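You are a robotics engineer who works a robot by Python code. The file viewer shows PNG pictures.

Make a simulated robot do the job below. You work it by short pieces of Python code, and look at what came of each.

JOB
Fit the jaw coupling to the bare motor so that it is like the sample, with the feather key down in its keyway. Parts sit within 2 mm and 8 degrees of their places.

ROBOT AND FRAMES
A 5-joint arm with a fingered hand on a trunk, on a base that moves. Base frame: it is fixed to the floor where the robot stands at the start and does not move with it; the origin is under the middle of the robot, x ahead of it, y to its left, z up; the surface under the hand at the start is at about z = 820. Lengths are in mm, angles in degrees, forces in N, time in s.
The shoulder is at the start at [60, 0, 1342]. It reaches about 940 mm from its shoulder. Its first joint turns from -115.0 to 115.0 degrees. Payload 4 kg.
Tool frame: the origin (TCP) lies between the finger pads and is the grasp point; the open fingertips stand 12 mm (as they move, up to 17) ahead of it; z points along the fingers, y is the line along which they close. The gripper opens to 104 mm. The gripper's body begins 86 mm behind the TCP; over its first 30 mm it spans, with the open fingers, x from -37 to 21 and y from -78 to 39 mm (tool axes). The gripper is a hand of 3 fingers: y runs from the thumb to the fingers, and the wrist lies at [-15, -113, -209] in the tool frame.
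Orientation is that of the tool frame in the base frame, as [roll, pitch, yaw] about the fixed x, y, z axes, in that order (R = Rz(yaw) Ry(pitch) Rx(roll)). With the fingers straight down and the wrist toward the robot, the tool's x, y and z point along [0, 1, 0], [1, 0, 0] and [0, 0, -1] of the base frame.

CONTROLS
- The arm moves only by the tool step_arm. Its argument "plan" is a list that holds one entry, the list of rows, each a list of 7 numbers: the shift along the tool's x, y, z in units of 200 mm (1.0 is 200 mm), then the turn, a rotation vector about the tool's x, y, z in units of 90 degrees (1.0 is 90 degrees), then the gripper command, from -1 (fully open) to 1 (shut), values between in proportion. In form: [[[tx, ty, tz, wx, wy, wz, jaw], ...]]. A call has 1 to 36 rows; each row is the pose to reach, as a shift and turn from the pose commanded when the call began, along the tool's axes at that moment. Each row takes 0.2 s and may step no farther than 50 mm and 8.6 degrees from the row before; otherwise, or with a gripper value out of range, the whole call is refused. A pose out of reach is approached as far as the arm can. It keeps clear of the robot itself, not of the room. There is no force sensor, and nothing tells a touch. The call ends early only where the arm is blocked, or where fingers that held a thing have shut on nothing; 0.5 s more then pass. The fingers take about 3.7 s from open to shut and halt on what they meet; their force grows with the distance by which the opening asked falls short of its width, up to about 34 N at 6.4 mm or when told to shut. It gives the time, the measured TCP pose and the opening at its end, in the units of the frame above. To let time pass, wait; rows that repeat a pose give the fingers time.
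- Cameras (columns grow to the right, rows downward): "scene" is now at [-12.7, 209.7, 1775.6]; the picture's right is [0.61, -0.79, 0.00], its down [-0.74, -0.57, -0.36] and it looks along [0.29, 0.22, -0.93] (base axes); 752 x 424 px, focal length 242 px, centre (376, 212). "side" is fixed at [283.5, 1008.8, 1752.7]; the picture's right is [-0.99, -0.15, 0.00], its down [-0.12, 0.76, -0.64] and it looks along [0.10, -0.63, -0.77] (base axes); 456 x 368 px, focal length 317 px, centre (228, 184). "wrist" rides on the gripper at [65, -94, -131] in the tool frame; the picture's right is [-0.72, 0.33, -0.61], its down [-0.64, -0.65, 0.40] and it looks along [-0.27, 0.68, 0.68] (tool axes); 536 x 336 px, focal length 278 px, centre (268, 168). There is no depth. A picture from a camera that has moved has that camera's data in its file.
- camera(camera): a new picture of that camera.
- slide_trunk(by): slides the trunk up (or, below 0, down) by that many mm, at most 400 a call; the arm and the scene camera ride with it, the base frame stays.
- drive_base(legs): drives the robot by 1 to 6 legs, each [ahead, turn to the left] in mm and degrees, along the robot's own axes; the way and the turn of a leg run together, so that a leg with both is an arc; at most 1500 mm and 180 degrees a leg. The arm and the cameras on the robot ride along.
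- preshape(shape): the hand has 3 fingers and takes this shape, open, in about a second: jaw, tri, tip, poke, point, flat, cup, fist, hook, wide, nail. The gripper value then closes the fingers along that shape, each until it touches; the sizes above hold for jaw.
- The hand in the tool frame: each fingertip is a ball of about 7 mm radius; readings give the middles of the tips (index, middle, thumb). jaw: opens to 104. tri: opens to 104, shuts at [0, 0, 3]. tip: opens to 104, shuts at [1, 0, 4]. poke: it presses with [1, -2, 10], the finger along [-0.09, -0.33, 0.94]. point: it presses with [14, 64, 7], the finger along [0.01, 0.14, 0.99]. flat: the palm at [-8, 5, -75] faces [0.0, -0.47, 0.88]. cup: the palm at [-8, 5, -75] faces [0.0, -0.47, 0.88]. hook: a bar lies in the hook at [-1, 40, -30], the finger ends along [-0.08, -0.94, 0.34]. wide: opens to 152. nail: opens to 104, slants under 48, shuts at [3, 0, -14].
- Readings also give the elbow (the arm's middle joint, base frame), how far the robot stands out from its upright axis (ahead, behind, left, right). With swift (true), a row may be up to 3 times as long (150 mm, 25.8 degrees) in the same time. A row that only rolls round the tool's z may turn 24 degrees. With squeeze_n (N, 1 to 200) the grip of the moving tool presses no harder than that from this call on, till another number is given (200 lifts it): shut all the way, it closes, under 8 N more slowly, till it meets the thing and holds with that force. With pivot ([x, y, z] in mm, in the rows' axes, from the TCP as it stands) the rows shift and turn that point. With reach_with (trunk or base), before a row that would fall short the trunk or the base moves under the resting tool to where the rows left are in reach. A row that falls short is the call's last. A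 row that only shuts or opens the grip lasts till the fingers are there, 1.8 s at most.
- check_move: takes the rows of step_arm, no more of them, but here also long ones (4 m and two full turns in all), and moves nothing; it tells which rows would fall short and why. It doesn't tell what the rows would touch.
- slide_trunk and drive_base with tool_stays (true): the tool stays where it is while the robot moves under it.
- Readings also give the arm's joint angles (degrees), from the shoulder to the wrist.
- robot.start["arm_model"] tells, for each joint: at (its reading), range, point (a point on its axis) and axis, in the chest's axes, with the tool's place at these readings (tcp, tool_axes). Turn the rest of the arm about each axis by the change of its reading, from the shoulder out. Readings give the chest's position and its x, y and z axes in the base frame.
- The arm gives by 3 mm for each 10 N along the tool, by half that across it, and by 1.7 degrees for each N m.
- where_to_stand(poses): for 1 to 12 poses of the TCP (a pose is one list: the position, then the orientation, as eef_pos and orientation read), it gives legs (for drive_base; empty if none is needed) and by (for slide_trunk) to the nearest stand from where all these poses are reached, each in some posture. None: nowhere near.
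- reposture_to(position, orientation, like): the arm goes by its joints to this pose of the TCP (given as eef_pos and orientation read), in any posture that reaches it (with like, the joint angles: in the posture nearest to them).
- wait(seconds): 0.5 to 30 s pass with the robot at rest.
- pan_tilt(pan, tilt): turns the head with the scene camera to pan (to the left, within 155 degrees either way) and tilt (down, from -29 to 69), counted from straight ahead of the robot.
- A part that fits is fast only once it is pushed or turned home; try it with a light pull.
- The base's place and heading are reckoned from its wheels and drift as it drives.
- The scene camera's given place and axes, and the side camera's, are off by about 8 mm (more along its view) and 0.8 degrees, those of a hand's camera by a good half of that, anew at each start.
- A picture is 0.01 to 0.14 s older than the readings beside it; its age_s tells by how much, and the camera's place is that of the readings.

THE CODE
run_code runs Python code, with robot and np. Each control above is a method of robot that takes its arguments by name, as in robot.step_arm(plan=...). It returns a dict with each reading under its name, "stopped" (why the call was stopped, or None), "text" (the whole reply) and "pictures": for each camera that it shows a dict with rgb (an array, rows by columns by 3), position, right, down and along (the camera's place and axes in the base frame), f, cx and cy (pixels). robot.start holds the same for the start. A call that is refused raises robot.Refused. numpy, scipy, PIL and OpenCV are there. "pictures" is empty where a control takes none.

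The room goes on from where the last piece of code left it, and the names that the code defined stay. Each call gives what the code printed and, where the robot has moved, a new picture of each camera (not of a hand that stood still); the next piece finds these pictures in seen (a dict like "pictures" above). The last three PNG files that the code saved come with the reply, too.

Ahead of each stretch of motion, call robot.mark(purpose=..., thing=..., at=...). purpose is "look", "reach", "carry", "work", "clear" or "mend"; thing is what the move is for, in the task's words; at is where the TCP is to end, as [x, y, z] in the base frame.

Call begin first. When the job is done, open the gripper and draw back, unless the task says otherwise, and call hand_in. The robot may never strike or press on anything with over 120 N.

Request:
begin()

```text
The code runs in /workdir/runs/start0.
time_s: 0.0
eef_pos: [367.8, 244.9, 1022.1]
orientation: [151.3, -2.1, 125.3]
gripper_width: 103.7
shape: jaw
fingertips: [[5.8, 58.2, 3.0], [-10.7, 57.9, 3.9], [-0.1, -58.6, 2.6]]
joint angles: [-36.2, 58.3, 0.0, 146.4, 0.0, -90.4, 2.4]
elbow: [309.2, 180.8, 1487.8]
trunk travel left (down, up): [-855.0, 135.0]
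robot x, y, heading: [1.6, -3.3, -0.1]
stands out: [431.0, 286.0, 326.0, 326.0]
chest position: [-0.3, 0.4, 1341.6]
chest axes: [[1.0, 0.0, 0.0], [0.0, 1.0, -0.0002], [0.0, 0.0002, 1.0]]
head pan, tilt: [37.7, 68.8]
at 0 s; pictures: scene, wrist, side
```

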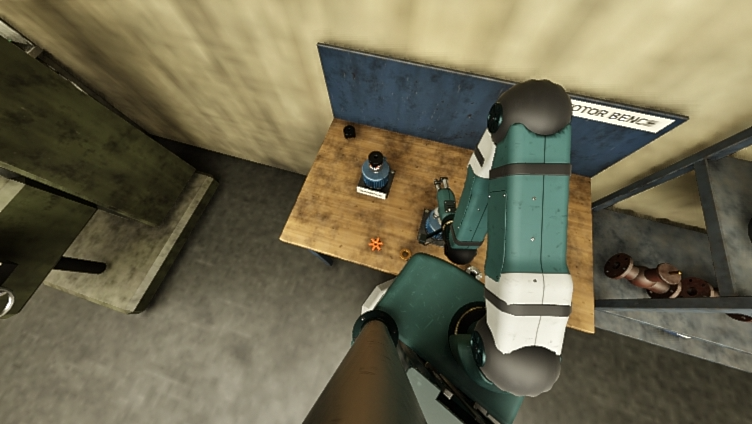

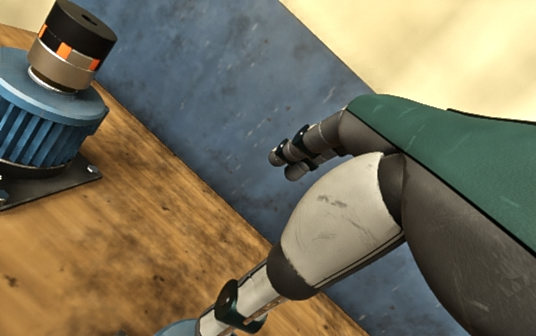

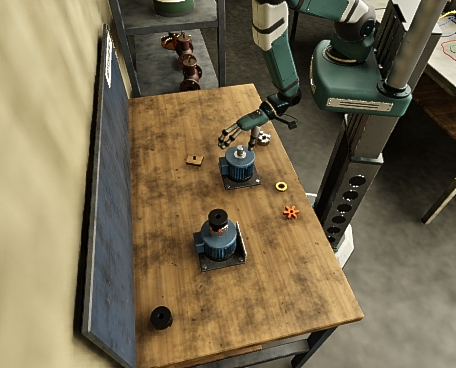

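```python
from PIL import Image
import cv2, json
st=robot.start
print(st.keys())
print(st['arm_model'])
P=st['pictures']
for k,v in P.items():
    print(k,{a:(b if a!='rgb' else b.shape) for a,b in v.items()})
def crop(pic,box,s,name):
    im=Image.fromarray(pic['rgb'] if isinstance(pic,dict) else pic).crop(box)
    im=im.resize((im.width*s,im.height*s),Image.BICUBIC); im.save(name)
crop(P['side'],(130,100,330,340),5,'a.png')
crop(P['scene'],(320,110,520,300),5,'b.png')
crop(P['wrist'],(0,0,180,220),5,'c.png')
```

```text
dict_keys(['stopped', 'text', 'time_s', 'eef_pos', 'orientation', 'gripper_width', 'shape', 'fingertips', 'joint angles', 'elbow', 'trunk travel left (down, up)', 'robot x, y, heading', 'stands out', 'chest position', 'chest axes', 'head pan, tilt', 'pictures', 'arm_model'])
{'at': [-36.17, 58.33, 0.0, 146.44, 0.0, -90.37, 2.44], 'range': [[-112.0, 112.0], [-18.0, 155.0], [0.0, 0.0], [2.0, 147.0], [0.0, 0.0], [-115.0, 115.0], [-172.0, 172.0]], 'point': [[60.0, -0.2, -99.9], [60.0, -0.2, 0.1], [129.9, 50.9, 53.5], [309.0, 181.8, 146.5], [298.0, 173.8, 27.8], [216.4, 114.2, -191.2], [267.9, 151.8, -220.1]], 'axis': [[0.0, 0.0002, -1.0], [-0.5902, 0.8073, 0.0001], [0.0, 0.0, 0.0], [-0.5902, 0.8073, 0.0001], [0.0, 0.0, 0.0], [-0.5902, 0.8073, 0.0001], [0.7352, 0.5376, -0.413]], 'slides': [False, False, False, False, False, False, False], 'tcp': [368.2, 245.7, -319.9], 'tool_axes': [[-0.5755, 0.8169, 0.0388], [0.7285, 0.4905, 0.4782], [0.3716, 0.3035, -0.8774]]}
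scene {'position': array([ -12.7,  209.7, 1775.6]), 'right': array([ 6.120e-01, -7.908e-01,  1.000e-04]), 'down': array([-0.7371, -0.5705, -0.3623]), 'along': array([ 0.2865,  0.2216, -0.9321]), 'f': 242.0, 'cx': 376.0, 'cy': 212.0, 'age_s': 0.039, 'rgb': (424, 752, 3)}
wrist {'position': array([ 213.1,  213.3, 1094.3]), 'right': array([ 0.4233, -0.613 ,  0.6671]), 'down': array([ 0.0456, -0.721 , -0.6914]), 'along': array([ 0.9048,  0.3231, -0.2773]), 'f': 278.4, 'cx': 268.0, 'cy': 168.0, 'age_s': 0.042, 'rgb': (336, 536, 3)}
side {'position': array([ 283.5, 1008.8, 1752.7]), 'right': array([-0.9886, -0.1505,  0.    ]), 'down': array([-0.116 ,  0.7623, -0.6367]), 'along': array([ 0.0958, -0.6294, -0.7711]), 'f': 317.3, 'cx': 228.0, 'cy': 184.0, 'age_s': 0.04, 'rgb': (368, 456, 3)}
at 0 s; pictures: a.png, b.png, c.png
```

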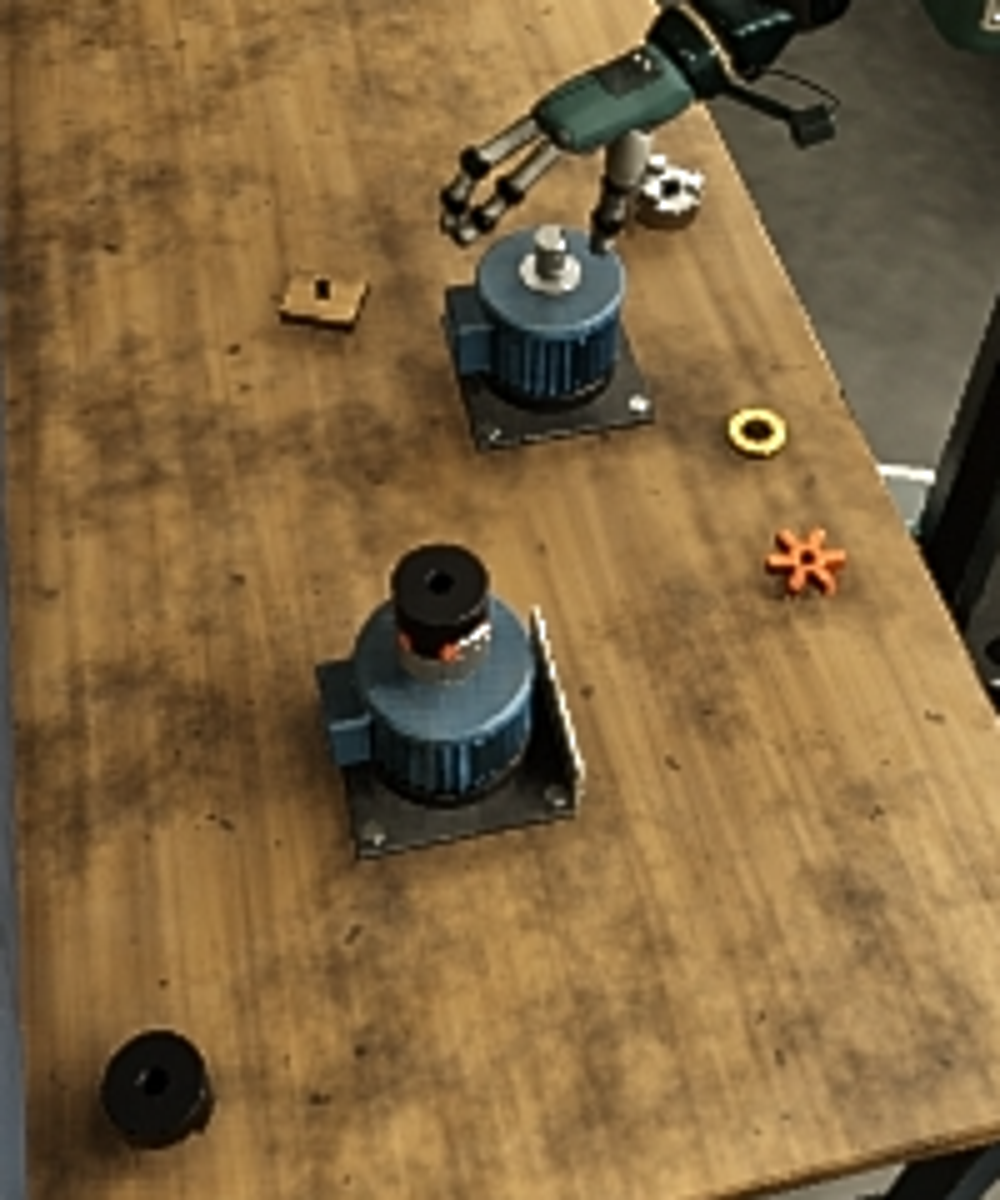

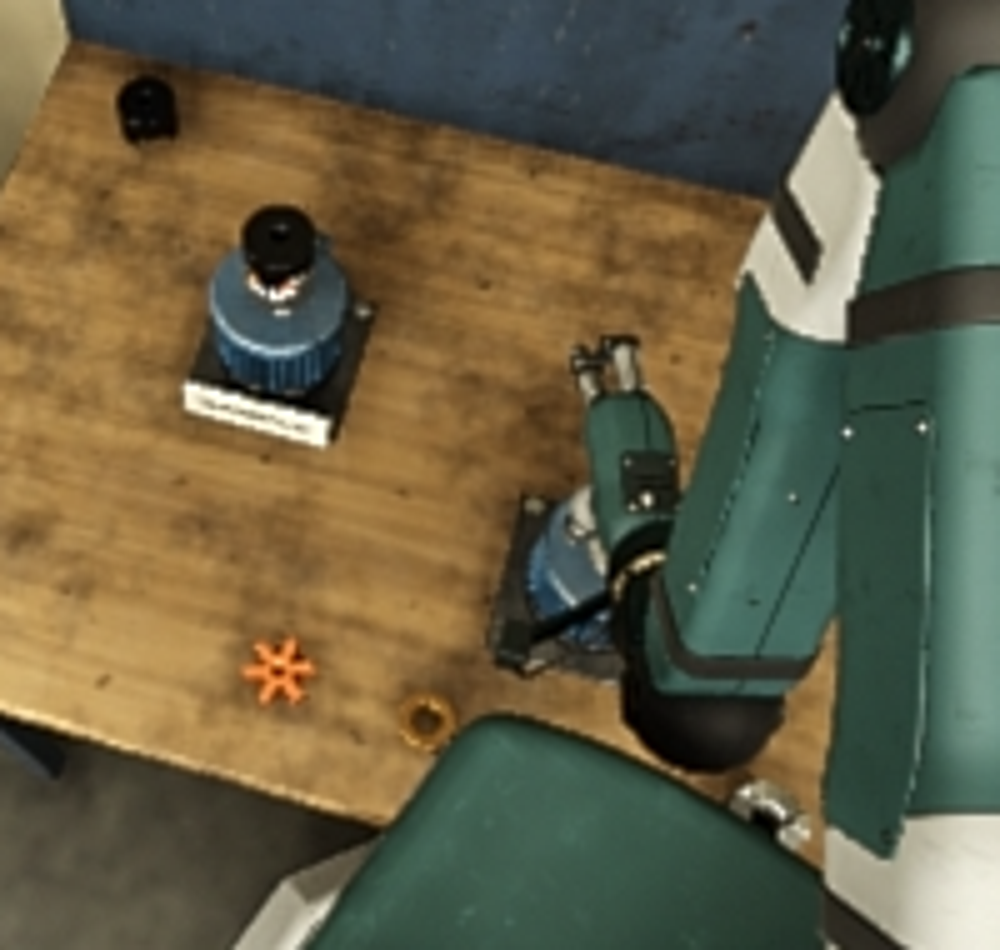

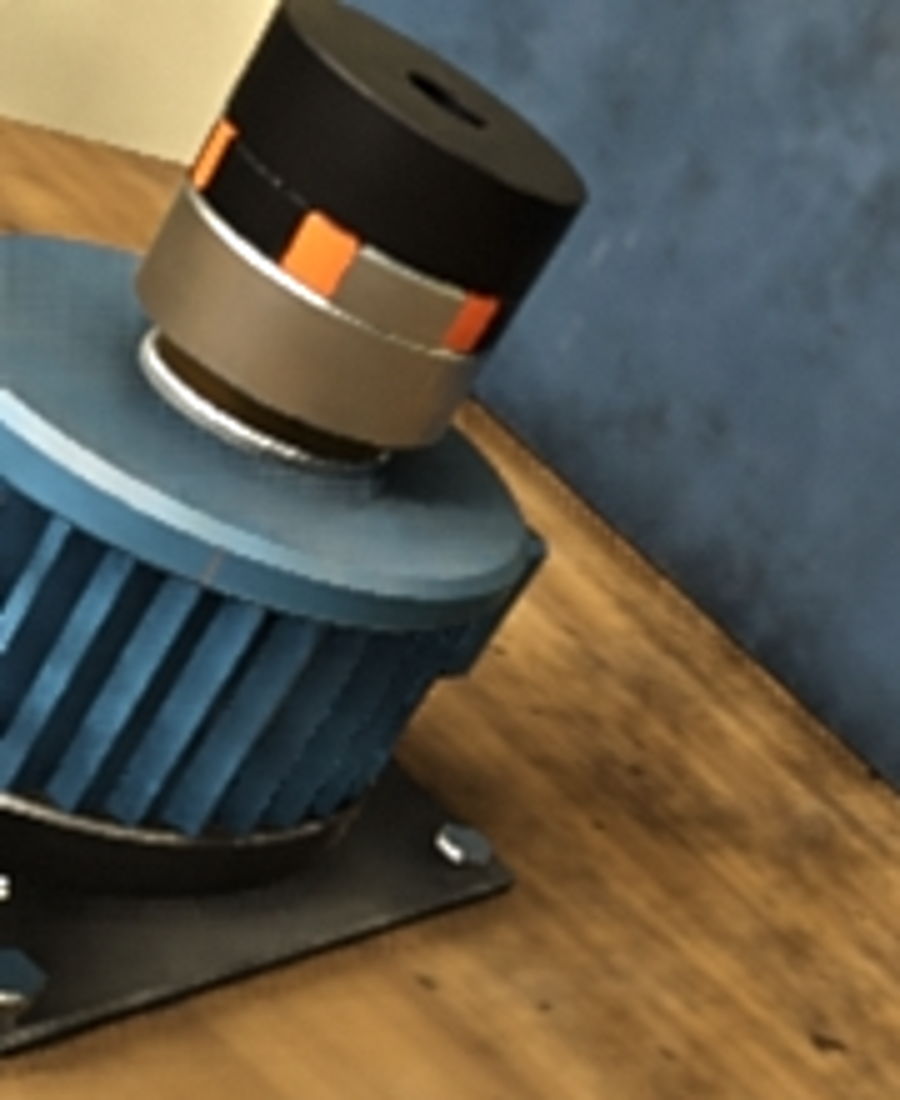

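```python
from scipy.spatial.transform import Rotation as Rot
np.set_printoptions(precision=2,suppress=True,linewidth=160)
def ray(p,u,v):
    d=np.array(p['along'])+np.array(p['right'])*(u-p['cx'])/p['f']+np.array(p['down'])*(v-p['cy'])/p['f']
    return np.array(p['position'],float),d/np.linalg.norm(d)
def onz(p,u,v,z):
    o,d=ray(p,u,v); return o+d*(z-o[2])/d[2]
def proj(p,X):
    X=np.asarray(X,float)-p['position']; z=X@p['along']
    return np.stack([p['cx']+p['f']*(X@p['right'])/z,p['cy']+p['f']*(X@p['down'])/z],-1)
def tri(obs):
    A=np.zeros((3,3));b=np.zeros(3)
    for p,u,v in obs:
        o,d=ray(p,u,v);M=np.eye(3)-np.outer(d,d);A+=M;b+=M@o
    X=np.linalg.solve(A,b)
    return X,[proj(p,X)-(u,v) for p,u,v in obs]
S=lambda x,y:(P['side'],130+x/5,100+y/5)
C=lambda x,y:(P['scene'],320+x/5,110+y/5)
W=lambda x,y:(P['wrist'],x/5,y/5)
print('spider',tri([S(806,558),C(279,669)]))
print('ring',tri([S(757,430),C(428,720)]))
print('black',tri([S(153,1078),C(146,95)]))
print('sample top',tri([S(439,580),C(279,234)]),tri([S(439,580),C(279,234),W(447,100)]))
print('hub',tri([S(670,187),C(768,820)]))
for n,(x,y,z) in dict(shaft=(549,236,965),shoulder=(550,272,930),key=(322,284,850),block=(322,298,832),tab1=(1000,730,820),tab2=(655,0,820)).items():
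    print(n,onz(*S(x,y),z))
for uv in [(254,84),(363,317),(130,98),(135,366)]: print(uv,onz(P['side'],*uv,820))
for uv in [(280,238),(334,119),(594,333),(591,177)]: print(uv,onz(P['scene'],*uv,820))
crop(P['side'],(256,0,456,368),3,'a.png')
crop(P['side'],(180,120,300,230),9,'b.png')
print(st['text'])
```

```text
spider (array([164.24, 351.75, 839.49]), [array([-1.02, -0.52]), array([-0.85,  0.57])])
ring (array([203.43, 235.87, 833.95]), [array([-1.16, -0.65]), array([-1.06,  0.73])])
black (array([505.06, 769.85, 880.24]), [array([-1.4 , -0.96]), array([-0.79,  0.63])])
sample top (array([ 388.79,  524.83, 1017.53]), [array([-1.05, -0.71]), array([-0.77,  0.61])]) (array([ 389.41,  523.77, 1005.76]), [array([-1.09,  1.3 ]), array([-0.43,  2.46]), array([ 7.53, -3.34])])
hub (array([290.92,  -7.04, 850.13]), [array([-1.43, -1.03]), array([-1.74,  1.12])])
shaft [365.39 191.56 965.  ]
shoulder [363.53 192.46 930.  ]
key [548.61 153.61 850.  ]
block [550.49 151.92 832.  ]
tab1 [ 28.68 458.01 820.  ]
tab2 [ 320.17 -302.08  820.  ]
(254, 84) [ 367.46 -433.29  820.  ]
(363, 317) [-52.06 672.82 820.  ]
(130, 98) [ 957.59 -221.53  820.  ]
(135, 366) [545.36 887.28 820.  ]
(280, 238) [-47.6  676.16 820.  ]
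(334, 119) [545.98 906.42 820.  ]
(594, 333) [ 390.14 -456.48  820.  ]
(591, 177) [1005.05 -223.18  820.  ]
time_s: 0.0
eef_pos: [367.8, 244.9, 1022.1]
orientation: [151.3, -2.1, 125.3]
gripper_width: 103.7
shape: jaw
fingertips: [[5.8, 58.2, 3.0], [-10.7, 57.9, 3.9], [-0.1, -58.6, 2.6]]
joint angles: [-36.2, 58.3, 0.0, 146.4, 0.0, -90.4, 2.4]
elbow: [309.2, 180.8, 1487.8]
trunk travel left (down, up): [-855.0, 135.0]
robot x, y, heading: [1.6, -3.3, -0.1]
stands out: [431.0, 286.0, 326.0, 326.0]
chest position: [-0.3, 0.4, 1341.6]
chest axes: [[1.0, 0.0, 0.0], [0.0, 1.0, -0.0002], [0.0, 0.0002, 1.0]]
head pan, tilt: [37.7, 68.8]
at 0 s; pictures: a.png, b.png
```

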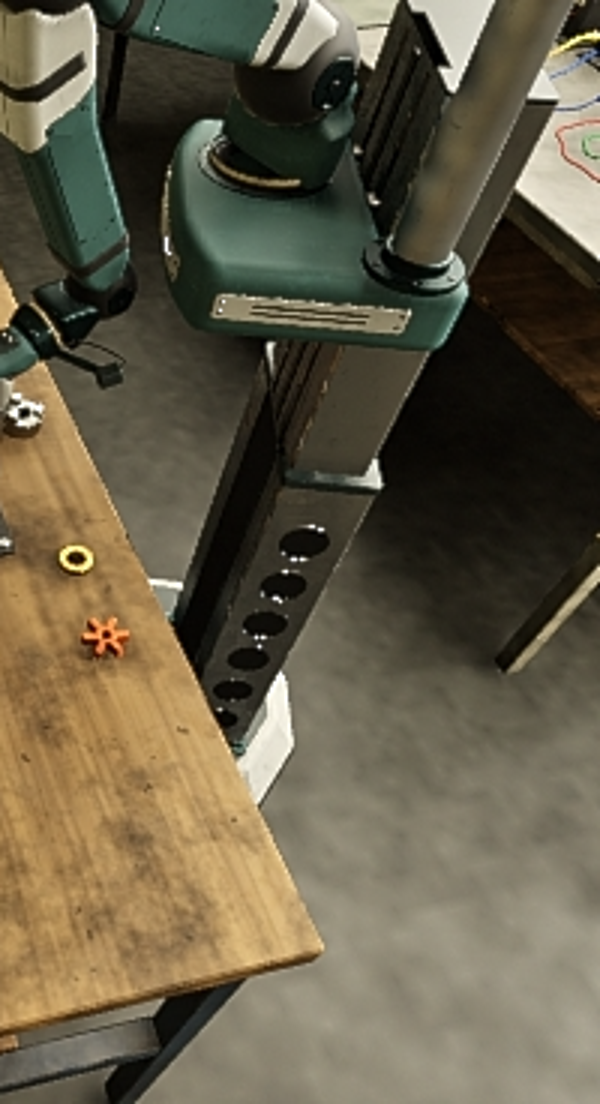

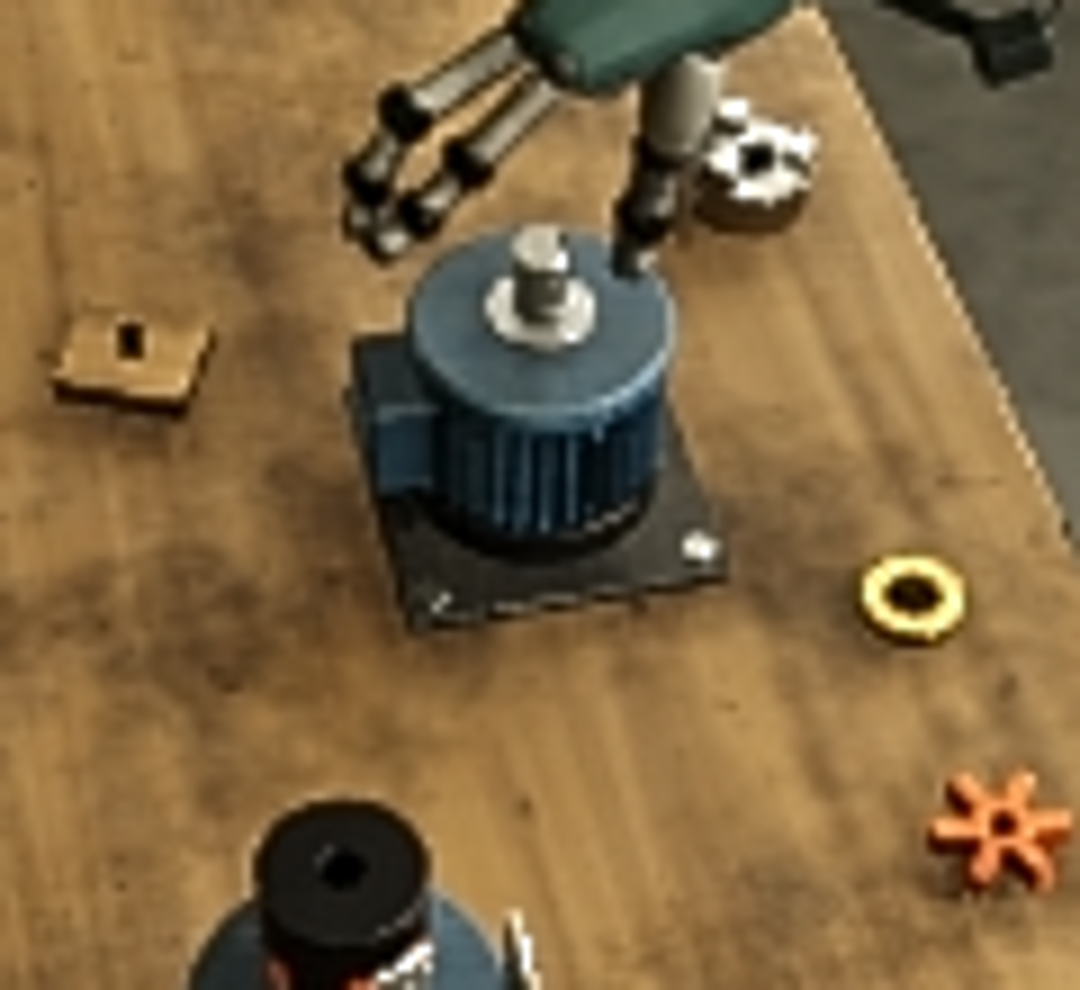

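```python
import pickle
from scipy.optimize import least_squares
from scipy.interpolate import CubicSpline, PchipInterpolator
LOG=[]   # (tag, reading, pictures)
cur=st
def Rof(r): return Rot.from_euler('xyz',r['orientation'],degrees=True).as_matrix()
def shoulder(r):
    A=np.array(r['chest axes']); return np.array(r['chest position'])+60*A[0]
def Rdown(psi,tilt=0):
    c,s=np.cos(np.radians(psi)),np.sin(np.radians(psi))
    R=np.array([[-s,c,0],[c,s,0],[0,0,-1.]]).T
    return R@Rot.from_euler('x',-tilt,degrees=True).as_matrix()   # tilt>0: fingers lean outward
def azim(p,sh):
    d=np.array(p[:2])-sh[:2]; return np.degrees(np.arctan2(d[1],d[0])-np.arcsin(LAT/np.linalg.norm(d)))
am=st['arm_model']
LAT=(np.array(am['tcp'])-np.array(am['point'][1]))@np.array(am['axis'][1]); print('LAT',LAT)
Ta=np.array(am['tool_axes']); print('wrist in tool',Ta@(np.array(am['point'][5])-am['tcp']),Ta@np.array(am['axis'][6]))
LAT=15.0
print(Rdown(36.2,28.7).T, Rof(st).T)
w=P['wrist'];R0=Rof(st)
print('cam in tool',R0.T@(w['position']-st['eef_pos']),(R0.T@np.array([w['right'],w['down'],w['along']]).T).T.round(4).tolist())
def row(p0,R0,p,R,j):
    return list(R0.T@(np.array(p)-p0)/200)+list(Rot.from_matrix(R0.T@R).as_rotvec(degrees=True)/90)+[float(j)]
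def jaw_of(w): return float(np.clip(1-2*w/104,-1,1))
sh=shoulder(st)
rows=[row(np.array(st['eef_pos']),R0,p,Rdown(azim(p,sh)),-1) for p in [(203,236,900),(203,236,840),(203,236,1000),(365,192,1000)]]
print(robot.check_move(plan=[rows])['text'])
```

```text
LAT 16.58343000000001
wrist in tool [ -15.07 -113.54 -209.24] [0.  0.6 0.8]
[[-0.59  0.81  0.  ]
 [ 0.71  0.52  0.48]
 [ 0.39  0.28 -0.88]] [[-0.58  0.82  0.04]
 [ 0.73  0.49  0.48]
 [ 0.37  0.3  -0.88]]
cam in tool [  66.21  -93.23 -130.64] [[-0.72, 0.3256, -0.6129], [-0.6397, -0.6538, 0.4041], [-0.2691, 0.683, 0.679]]
would fall short: row 1, 2, 3, 4 (row 1: joint 3 at its end (1 is at the shoulder); short by 184.0 mm and 32.0 degrees; another posture of the arm reaches the last pose; with reach_with the robot looks for a place from which the rows are in reach)
fingertips at the last pose, as now bent (base frame): [[413.0, 227.0, 997.0], [422.0, 213.0, 995.0], [314.0, 164.0, 998.0]]
at 0 s; pictures: scene, wrist, side
```

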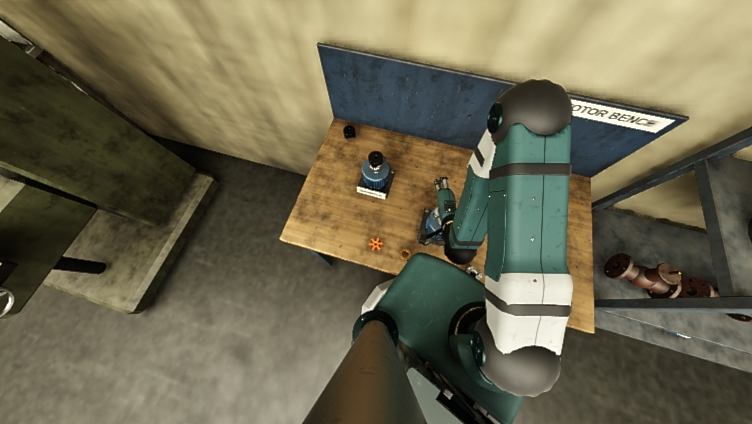

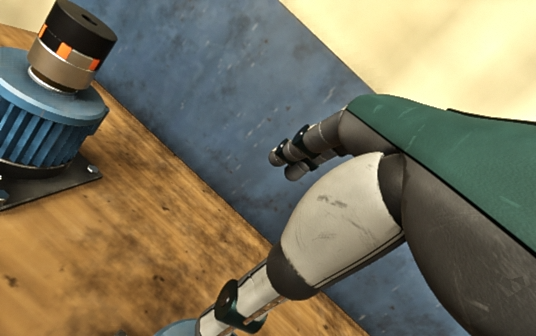

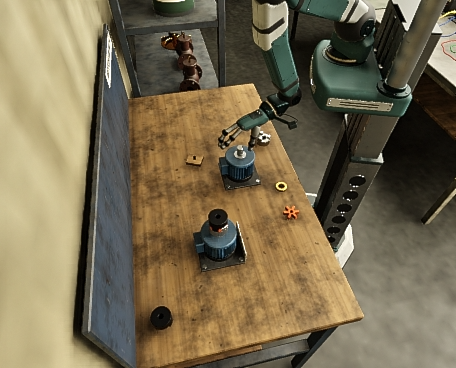

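```python
def circ(c,r,z,n=120,a0=0,a1=360):
    a=np.radians(np.linspace(a0,a1,n)); return np.stack([c[0]+r*np.cos(a),c[1]+r*np.sin(a),np.full(n,z)],1)
def view(pic,box,s,name,curves=(),pts=(),gamma=1.0,grid=0):
    a=pic['rgb']
    if gamma!=1: a=(255*(a/255.)**gamma).astype(np.uint8)
    im=Image.fromarray(a).crop(box); im=np.array(im.resize((im.width*s,im.height*s),Image.BICUBIC))
    cols=[(0,255,0),(255,0,255),(0,255,255),(255,255,0),(255,0,0)]
    for i,c in enumerate(curves):
        uv=(proj(pic,c)-box[:2])*s
        cv2.polylines(im,[np.round(uv*16).astype(np.int32)],False,cols[i%5],1,cv2.LINE_AA,4)
    for X in pts:
        uv=(proj(pic,X)-box[:2])*s; cv2.drawMarker(im,tuple(int(round(x)) for x in uv),(255,0,0),cv2.MARKER_CROSS,12,1)
    if name: Image.fromarray(im).save(name)
    return im
def cdist(pic,c,r,z,uv):
    q=proj(pic,circ(c,r,z,1441)); uv=np.asarray(uv,float)
    d=uv[:,None]-q[None,:-1]; i=np.argmin((d**2).sum(-1),1); t=q[i+1]-q[i]; t/=np.linalg.norm(t,axis=1)[:,None]
    dd=d[np.arange(len(uv)),i]; return dd[:,0]*t[:,1]-dd[:,1]*t[:,0]
w=P['wrist']
E=[[(283,20),(320,75),(400,138),(500,190),(570,208),(585,195),(550,137),(480,77),(400,25)],
   [(240,135),(312,210),(362,243),(470,292),(500,298)],
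   [(190,187),(280,268),(330,298),(445,348),(470,353)],
   [(137,300),(200,365),(300,422),(400,447),(435,443)]]
def f(x):
    return np.concatenate([cdist(w,x[:2],x[2],x[3+i],np.array(e)/5) for i,e in enumerate(E)]+[[(np.linalg.norm(x[:2]-w['position'][:2])-np.hypot(389-213,524-213))]])
s=least_squares(f,[389,524,30,1000,980,968,945]);print(s.x,np.abs(s.fun).max())
x=s.x
view(w,(0,0,180,220),5,'a.png',[circ(x[:2],x[2],z) for z in x[3:]]+[circ(x[:2],21,x[6]-8),circ(x[:2],22,x[6]-12),circ(x[:2],55,x[6]-14)])
```

```text
[385.9  526.09  30.48 997.09 974.07 959.89 933.36] 1.860577514450219
at 0 s; pictures: a.png
```

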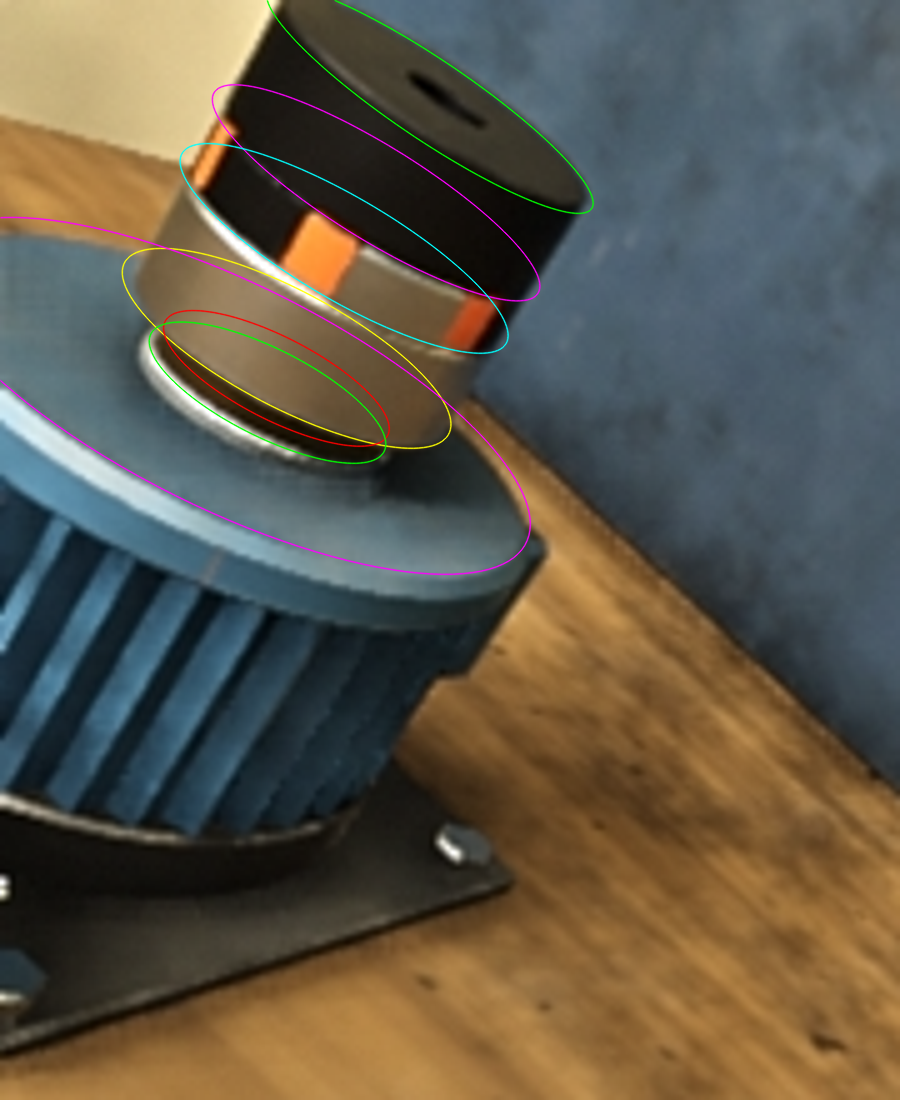

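```python
def proj(p,X):
    X=np.asarray(X,float)-p['position']; z=X@p['along']
    x=(X@p['right'])/z; y=(X@p['down'])/z; k=p.get('k',0.); k2=p.get('k2',0.)
    ru=np.hypot(x,y)+1e-12; rd=ru.copy()
    if k or k2:   # undistorted = distorted*(1+k rd^2+k2 rd^4)
        for _ in range(12): rd=rd-(rd*(1+k*rd**2+k2*rd**4)-ru)/(1+3*k*rd**2+5*k2*rd**4)
    return np.stack([p['cx']+p['f']*x*rd/ru,p['cy']+p['f']*y*rd/ru],-1)
def ray(p,u,v):
    x=(u-p['cx'])/p['f'];y=(v-p['cy'])/p['f'];r2=x*x+y*y;g=1+p.get('k',0.)*r2+p.get('k2',0.)*r2*r2
    d=np.array(p['along'])+np.array(p['right'])*x*g+np.array(p['down'])*y*g
    return np.array(p['position'],float),d/np.linalg.norm(d)
def f(x):
    w2=dict(w,k=x[7])
    return np.concatenate([cdist(w2,x[:2],x[2],x[3+i],np.array(e)/5) for i,e in enumerate(E)]+[[(np.linalg.norm(x[:2]-w['position'][:2])-np.hypot(389-213,524-213))]])
s=least_squares(f,[389,524,30,1000,980,968,945,0.02]);print(s.x,s.x[7],np.abs(s.fun).max())
x=s.x
view(dict(w,k=x[7]),(0,0,180,220),5,'a.png',[circ(x[:2],x[2],z) for z in x[3:7]]+[circ(x[:2],21,x[6]-8),circ(x[:2],22,x[6]-12),circ(x[:2],55,x[6]-14)])
view(P['scene'],(0,0,752,424),2,'b.png',gamma=0.7);
```

```text
[373.38 532.68  34.25 999.04 975.46 960.69 933.04   0.12] 0.11564700732059624 1.469820740393965
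at 0 s; pictures: a.png, b.png
```

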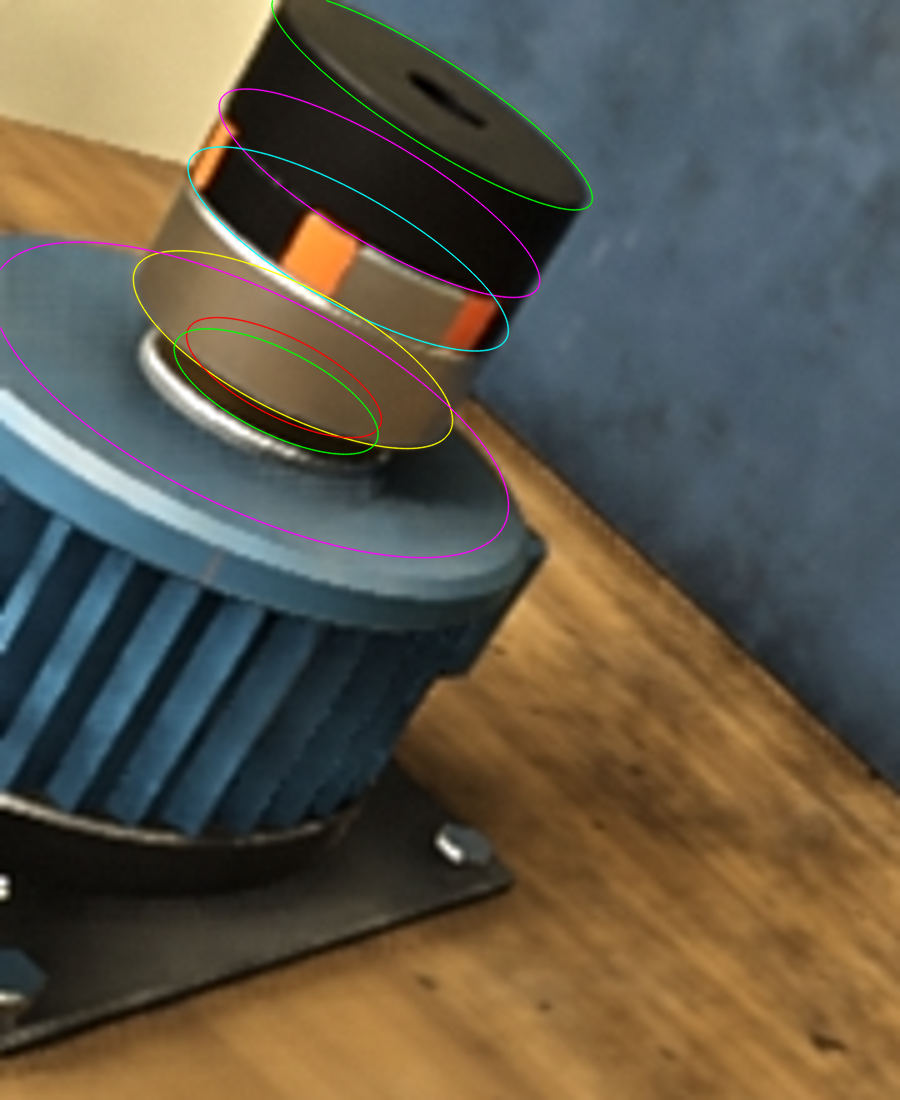

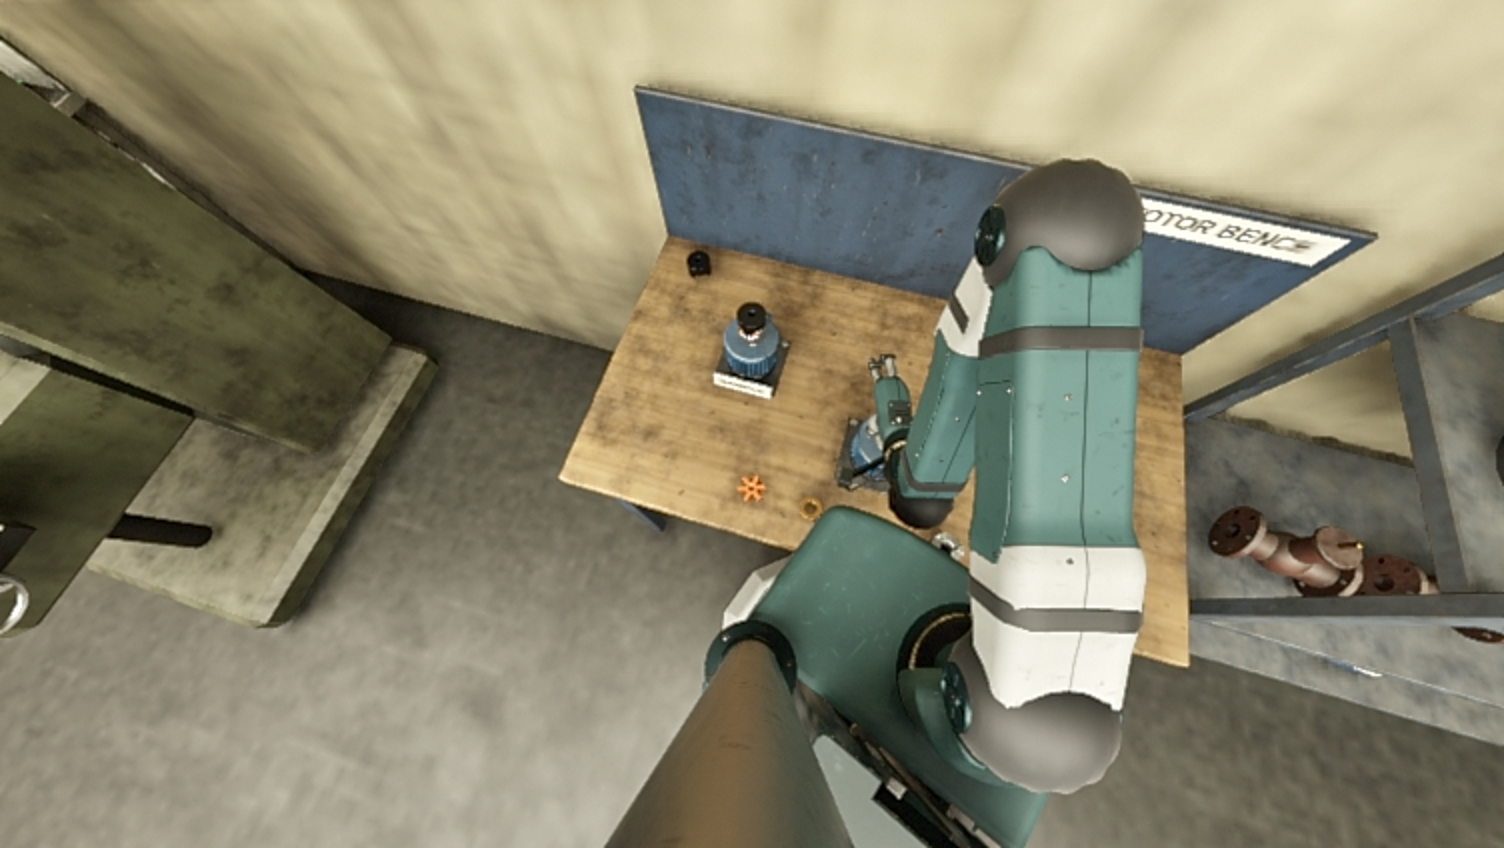

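```python
LOG=[('start',{k:v for k,v in st.items() if k!='pictures'},P)]
def keep(tag,r,cams=('wrist',)):
    global cur
    cur=r; pics=dict(r.get('pictures') or {})
    for c in cams:
        if c not in pics: pics[c]=robot.camera(camera=c)['pictures'][c]
    LOG.append((tag,{k:v for k,v in r.items() if k!='pictures'},pics))
    print(len(LOG)-1,tag,'t',r['time_s'],'pos',r['eef_pos'],'ori',r['orientation'],'w',r['gripper_width'],'stopped',r['stopped'])
    print('   q',r['joint angles'],'chest',r['chest position'],'base',r['robot x, y, heading'],'tips',r['fingertips'])
    return pics
robot.mark(purpose='reach',thing='spacer ring',at=[203,236,838])
r=robot.slide_trunk(by=120); keep('trunk',r)
print(r['text'])
sh=shoulder(cur)
rows=[row(np.array(cur['eef_pos']),Rof(cur),p,Rdown(azim(p,sh),t),-1) for p,t in [((355,225,1085),12),((335,210,1030),0),((260,225,990),0),((203,236,900),0),((203,236,840),0)]]
print(robot.check_move(plan=[rows])['text'])
```

```text
1 trunk t 2.0 pos [368.0, 245.4, 1141.2] ori [151.3, -2.1, 125.3] w 103.7 stopped None
   q [-36.2, 58.2, 0.0, 146.5, 0.0, -90.3, 2.4] chest [1.1, 0.5, 1459.7] base [1.6, -3.3, -0.1] tips [[5.8, 58.2, 3.0], [-10.7, 57.9, 3.9], [-0.1, -58.6, 2.6]]
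time_s: 2.0
eef_pos: [368.0, 245.4, 1141.2]
orientation: [151.3, -2.1, 125.3]
gripper_width: 103.7
shape: jaw
fingertips: [[5.8, 58.2, 3.0], [-10.7, 57.9, 3.9], [-0.1, -58.6, 2.6]]
joint angles: [-36.2, 58.2, 0.0, 146.5, 0.0, -90.3, 2.4]
elbow: [306.4, 181.8, 1610.4]
trunk travel left (down, up): [-975.0, 15.0]
robot x, y, heading: [1.6, -3.3, -0.1]
stands out: [431.0, 286.0, 326.0, 326.0]
chest position: [1.1, 0.5, 1459.7]
chest axes: [[1.0, 0.0, -0.0001], [0.0, 1.0, -0.0002], [0.0001, 0.0002, 1.0]]
head pan, tilt: [37.7, 68.8]
every row is in reach
fingertips at the last pose, as now bent (base frame): [[230.0, 288.0, 838.0], [245.0, 280.0, 837.0], [169.0, 188.0, 839.0]]
at 2 s; pictures: scene, wrist, side
```

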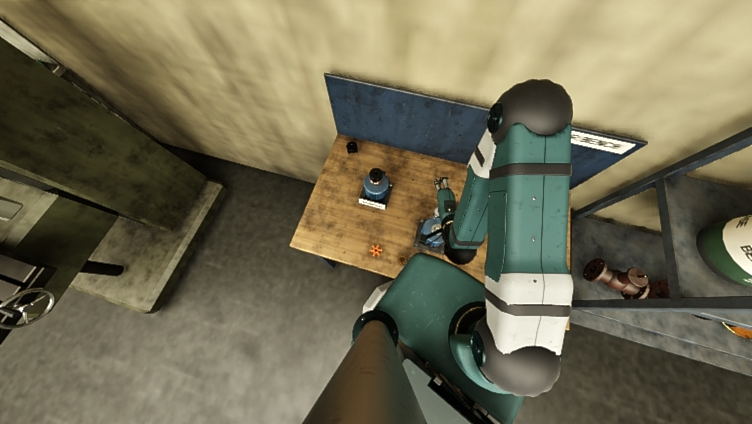

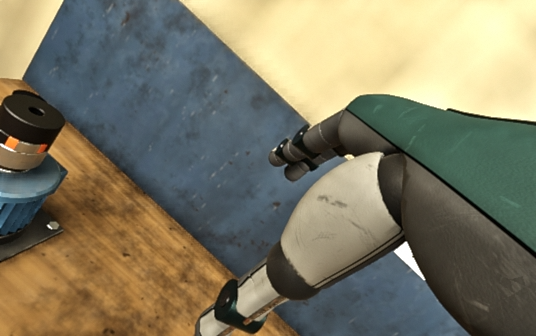

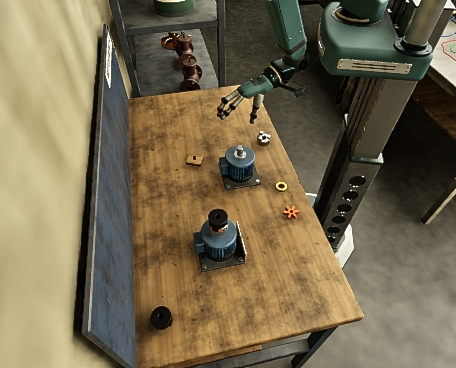

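```python
cmd_p=(np.array(cur['eef_pos'])+np.array(st['eef_pos'])+[0,0,120])/2; cmd_R=Rof(cur); cmd_j=-1.0
SH=np.array([60.,0,1462])
def path(wps,speed=30,rot=6.0,jaw=None,hold=0,nmin=2):
    """wps: list of (pos, R or tilt). smooth rows from the commanded pose"""
    ps=[cmd_p]+[np.array(w[0],float) for w in wps]
    Rs=[cmd_R]+[w[1] if isinstance(w[1],np.ndarray) else Rdown(azim(w[0],SH),w[1]) for w in wps]
    dev=[Rot.from_matrix(Rdown(azim(p,SH)).T@R).as_rotvec() for p,R in zip(ps,Rs)]
    L=[0]
    for i in range(1,len(ps)):
        L.append(L[-1]+max(np.linalg.norm(ps[i]-ps[i-1])/speed,np.degrees(Rot.from_matrix(Rs[i-1].T@Rs[i]).magnitude())/rot,1e-3))
    fp=PchipInterpolator(L,np.array(ps)); fd=PchipInterpolator(L,np.array(dev))
    n=max(nmin,int(np.ceil(L[-1]*1.25)))
    while True:
        t=np.arange(1,n+1)/n; s=(0.5*t+0.5*(3*t**2-2*t**3))*L[-1]
        out=[(fp(a),Rdown(azim(fp(a),SH))@Rot.from_rotvec(fd(a)).as_matrix()) for a in s]
        al=[(cmd_p,cmd_R)]+out
        if all(np.linalg.norm(a[0]-b[0])<48 and np.degrees(Rot.from_matrix(a[1].T@b[1]).magnitude())<8.3 for a,b in zip(al,al[1:])): break
        n+=1
    j=cmd_j if jaw is None else jaw
    rows=[row(cmd_p,cmd_R,p,R,j) for p,R in out]; rows+=rows[-1:]*hold
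    return rows,out[-1],j
def go(tag,wps,check=False,cams=('wrist',),opts={},**kw):
    global cmd_p,cmd_R,cmd_j
    rows,(p,R),j=path(wps,**kw)
    t=robot.check_move(plan=[rows])['text']
    if check or 'every row is in reach' not in t:
        print(len(rows),t); 
        if not check: raise RuntimeError('not in reach')
        return
    r=robot.step_arm(plan=[rows],**opts)
    cmd_p,cmd_R,cmd_j=p,R,j
    r['cmd']=(p.copy(),R.copy(),j)
    pics=keep(tag,r,cams)
    print('   rows',len(rows),'err',np.array(r['eef_pos'])-p,Rot.from_matrix(Rof(r)@R.T).as_rotvec(degrees=True))
    return pics
pics=go('pass shaft',[((350,222,1085),12),((325,195,1025),0)])
print(cur['text'])
view(pics['wrist'],(0,0,536,336),3,'a.png');
```

```text
2 pass shaft t 3.8 pos [323.5, 197.4, 1022.9] ori [180.0, -0.2, 123.8] w 103.5 stopped None
   q [-34.1, 64.5, 0.0, 139.1, 0.0, -60.6, 0.4] chest [1.2, 0.4, 1459.7] base [1.6, -3.3, -0.1] tips [[5.8, 58.2, 3.0], [-10.7, 57.9, 3.9], [-0.1, -58.6, 2.6]]
   rows 7 err [-1.5  2.4 -2.1] [0.17 0.11 0.07]
time_s: 3.8
eef_pos: [323.5, 197.4, 1022.9]
orientation: [180.0, -0.2, 123.8]
gripper_width: 103.5
shape: jaw
fingertips: [[5.8, 58.2, 3.0], [-10.7, 57.9, 3.9], [-0.1, -58.6, 2.6]]
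joint angles: [-34.1, 64.5, 0.0, 139.1, 0.0, -60.6, 0.4]
elbow: [327.5, 181.4, 1574.5]
joints allow a turn about the tool's z of: [0.0, 0.0]
trunk travel left (down, up): [-975.0, 15.0]
robot x, y, heading: [1.6, -3.3, -0.1]
stands out: [408.0, 286.0, 326.0, 326.0]
chest position: [1.2, 0.4, 1459.7]
chest axes: [[1.0, 0.0, -0.0002], [0.0, 1.0, -0.0002], [0.0002, 0.0002, 1.0]]
head pan, tilt: [37.7, 68.8]
at 4 s; pictures: scene, wrist, side, a.png
```

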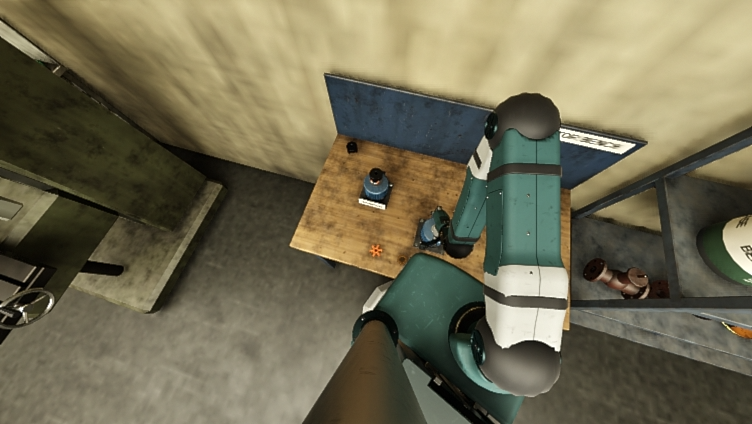

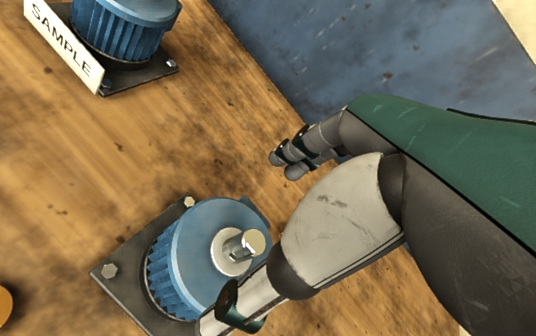

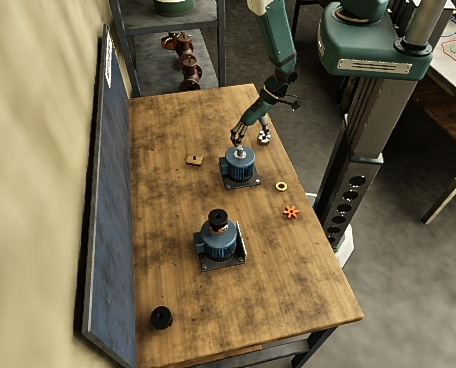

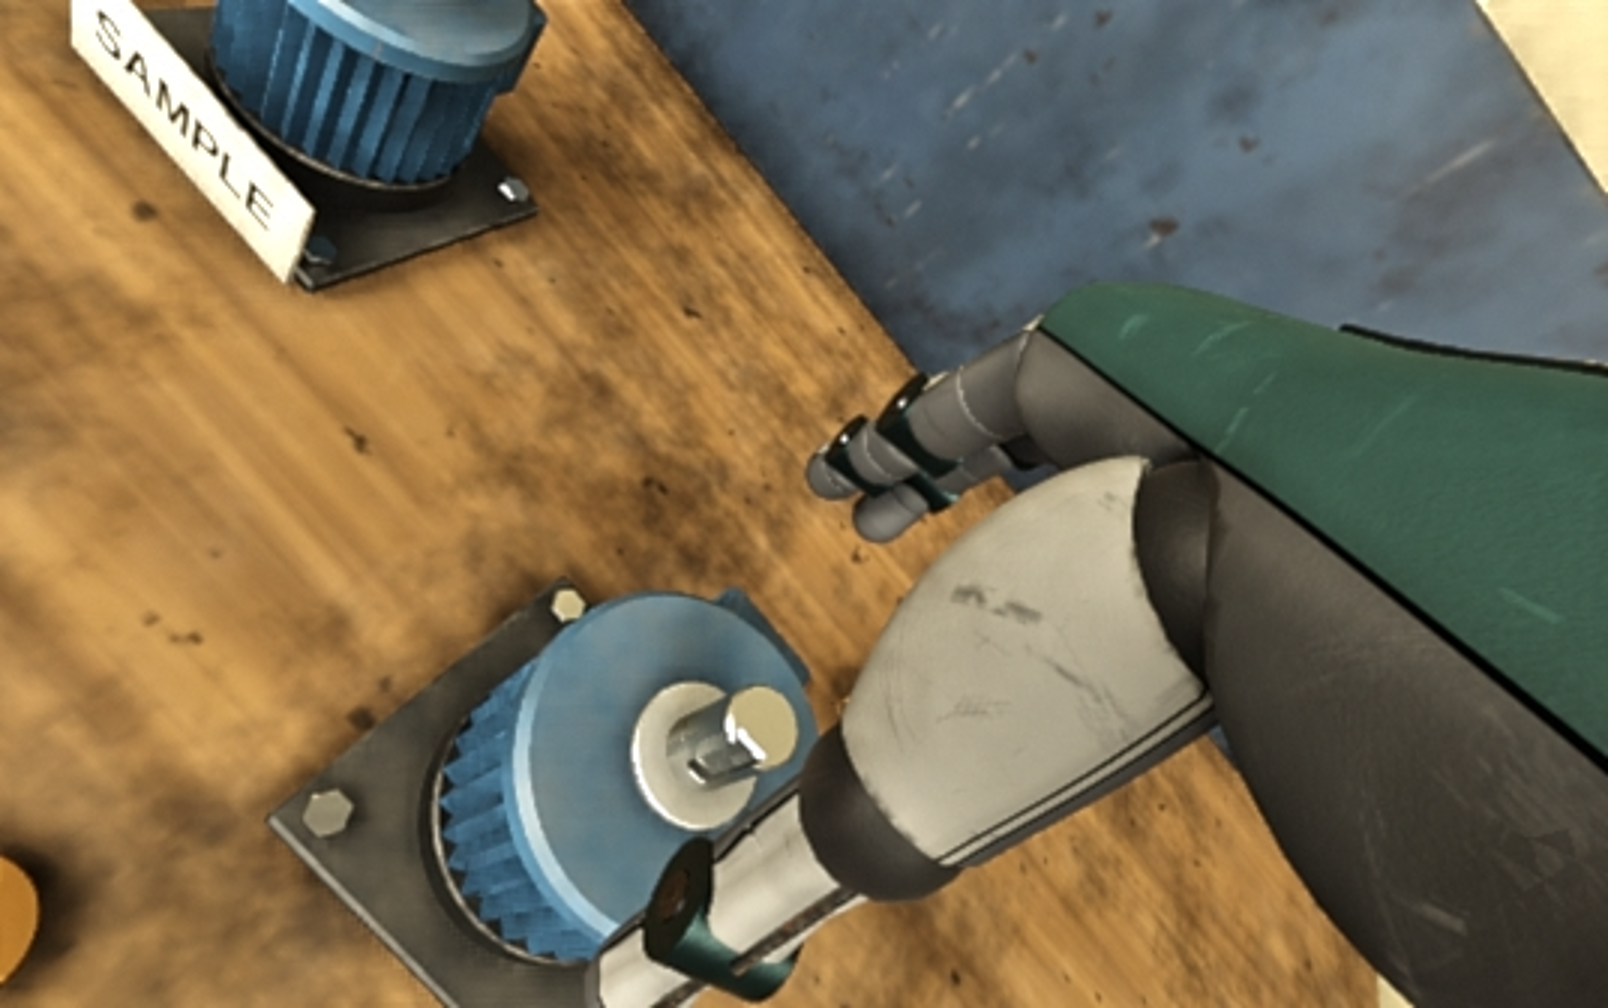

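```python
def ortho(pic,c,z,half,s=10,name=None,gamma=1.0,grid=10,curves=()):
    """top view at height z: picture up = +x, left = +y"""
    n=int(2*half*s); i,j=np.mgrid[:n,:n]
    X=np.stack([c[0]+half-(i+.5)/s,c[1]+half-(j+.5)/s,np.full((n,n),float(z))],-1)
    uv=(proj(pic,X)-0.5).astype(np.float32)
    a=pic['rgb']
    if gamma!=1: a=(255*(a/255.)**gamma).astype(np.uint8)
    im=cv2.remap(a,uv[...,0],uv[...,1],cv2.INTER_CUBIC)
    if grid:
        for g in np.arange(-(half//grid)*grid,half+1,grid):
            for h in np.arange(-(half//grid)*grid,half+1,grid):
                cv2.drawMarker(im,(int((half+g)*s),int((half+h)*s)),(0,255,0) if g or h else (255,0,0),cv2.MARKER_CROSS,6,1)
    for cv_ in curves:
        q=np.stack([(c[1]+half-cv_[:,1])*s,(c[0]+half-cv_[:,0])*s],1)
        cv2.polylines(im,[np.round(q*16).astype(np.int32)],False,(255,0,255),1,cv2.LINE_AA,4)
    if name: Image.fromarray(im).save(name)
    return im
w=LOG[2][2]['wrist']
view(w,(200,210,290,290),12,'a.png')
print(tri([(w,254,242.3),S(549,236)]),tri([(w,232,252),S(550,272)]))
print(onz(w,254,242.3,955))
ortho(w,onz(w,254,242.3,955),955,30,15,'b.png');
for t,r,p in LOG:
    R0=Rof(r);w=p['wrist'];print(R0.T@(w['position']-r['eef_pos']),w['position'],(R0.T@np.array([w['right'],w['down'],w['along']]).T).T.round(4).tolist())
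print(seen['wrist']['position'],seen['wrist']['along'])
r=robot.camera(camera='wrist');print(r['text'],r['pictures']['wrist']['position'])
```

```text
(array([365.27, 185.44, 957.93]), [array([1.3 , 0.07]), array([0.2 , 0.27])]) (array([363.86, 184.99, 921.93]), [array([0.58, 0.01]), array([0.11, 0.13])])
[366.25 185.82 955.  ]
[  66.21  -93.23 -130.64] [ 213.1  213.3 1094.3] [[-0.72, 0.3256, -0.6129], [-0.6397, -0.6538, 0.4041], [-0.2691, 0.683, 0.679]]
[  64.76  -93.17 -131.13] [ 214.   212.5 1213.8] [[-0.7206, 0.3259, -0.6119], [-0.6391, -0.6547, 0.4038], [-0.269, 0.682, 0.6801]]
[  64.71  -92.01 -132.17] [ 211.3  199.6 1155.3] [[-0.721, 0.3238, -0.6124], [-0.639, -0.6523, 0.4075], [-0.2676, 0.6852, 0.6775]]
[ 211.3  199.6 1155.3] [ 0.72  0.16 -0.68]
taken [ 211.3  199.6 1155.3]
at 4 s; pictures: a.png, b.png
```

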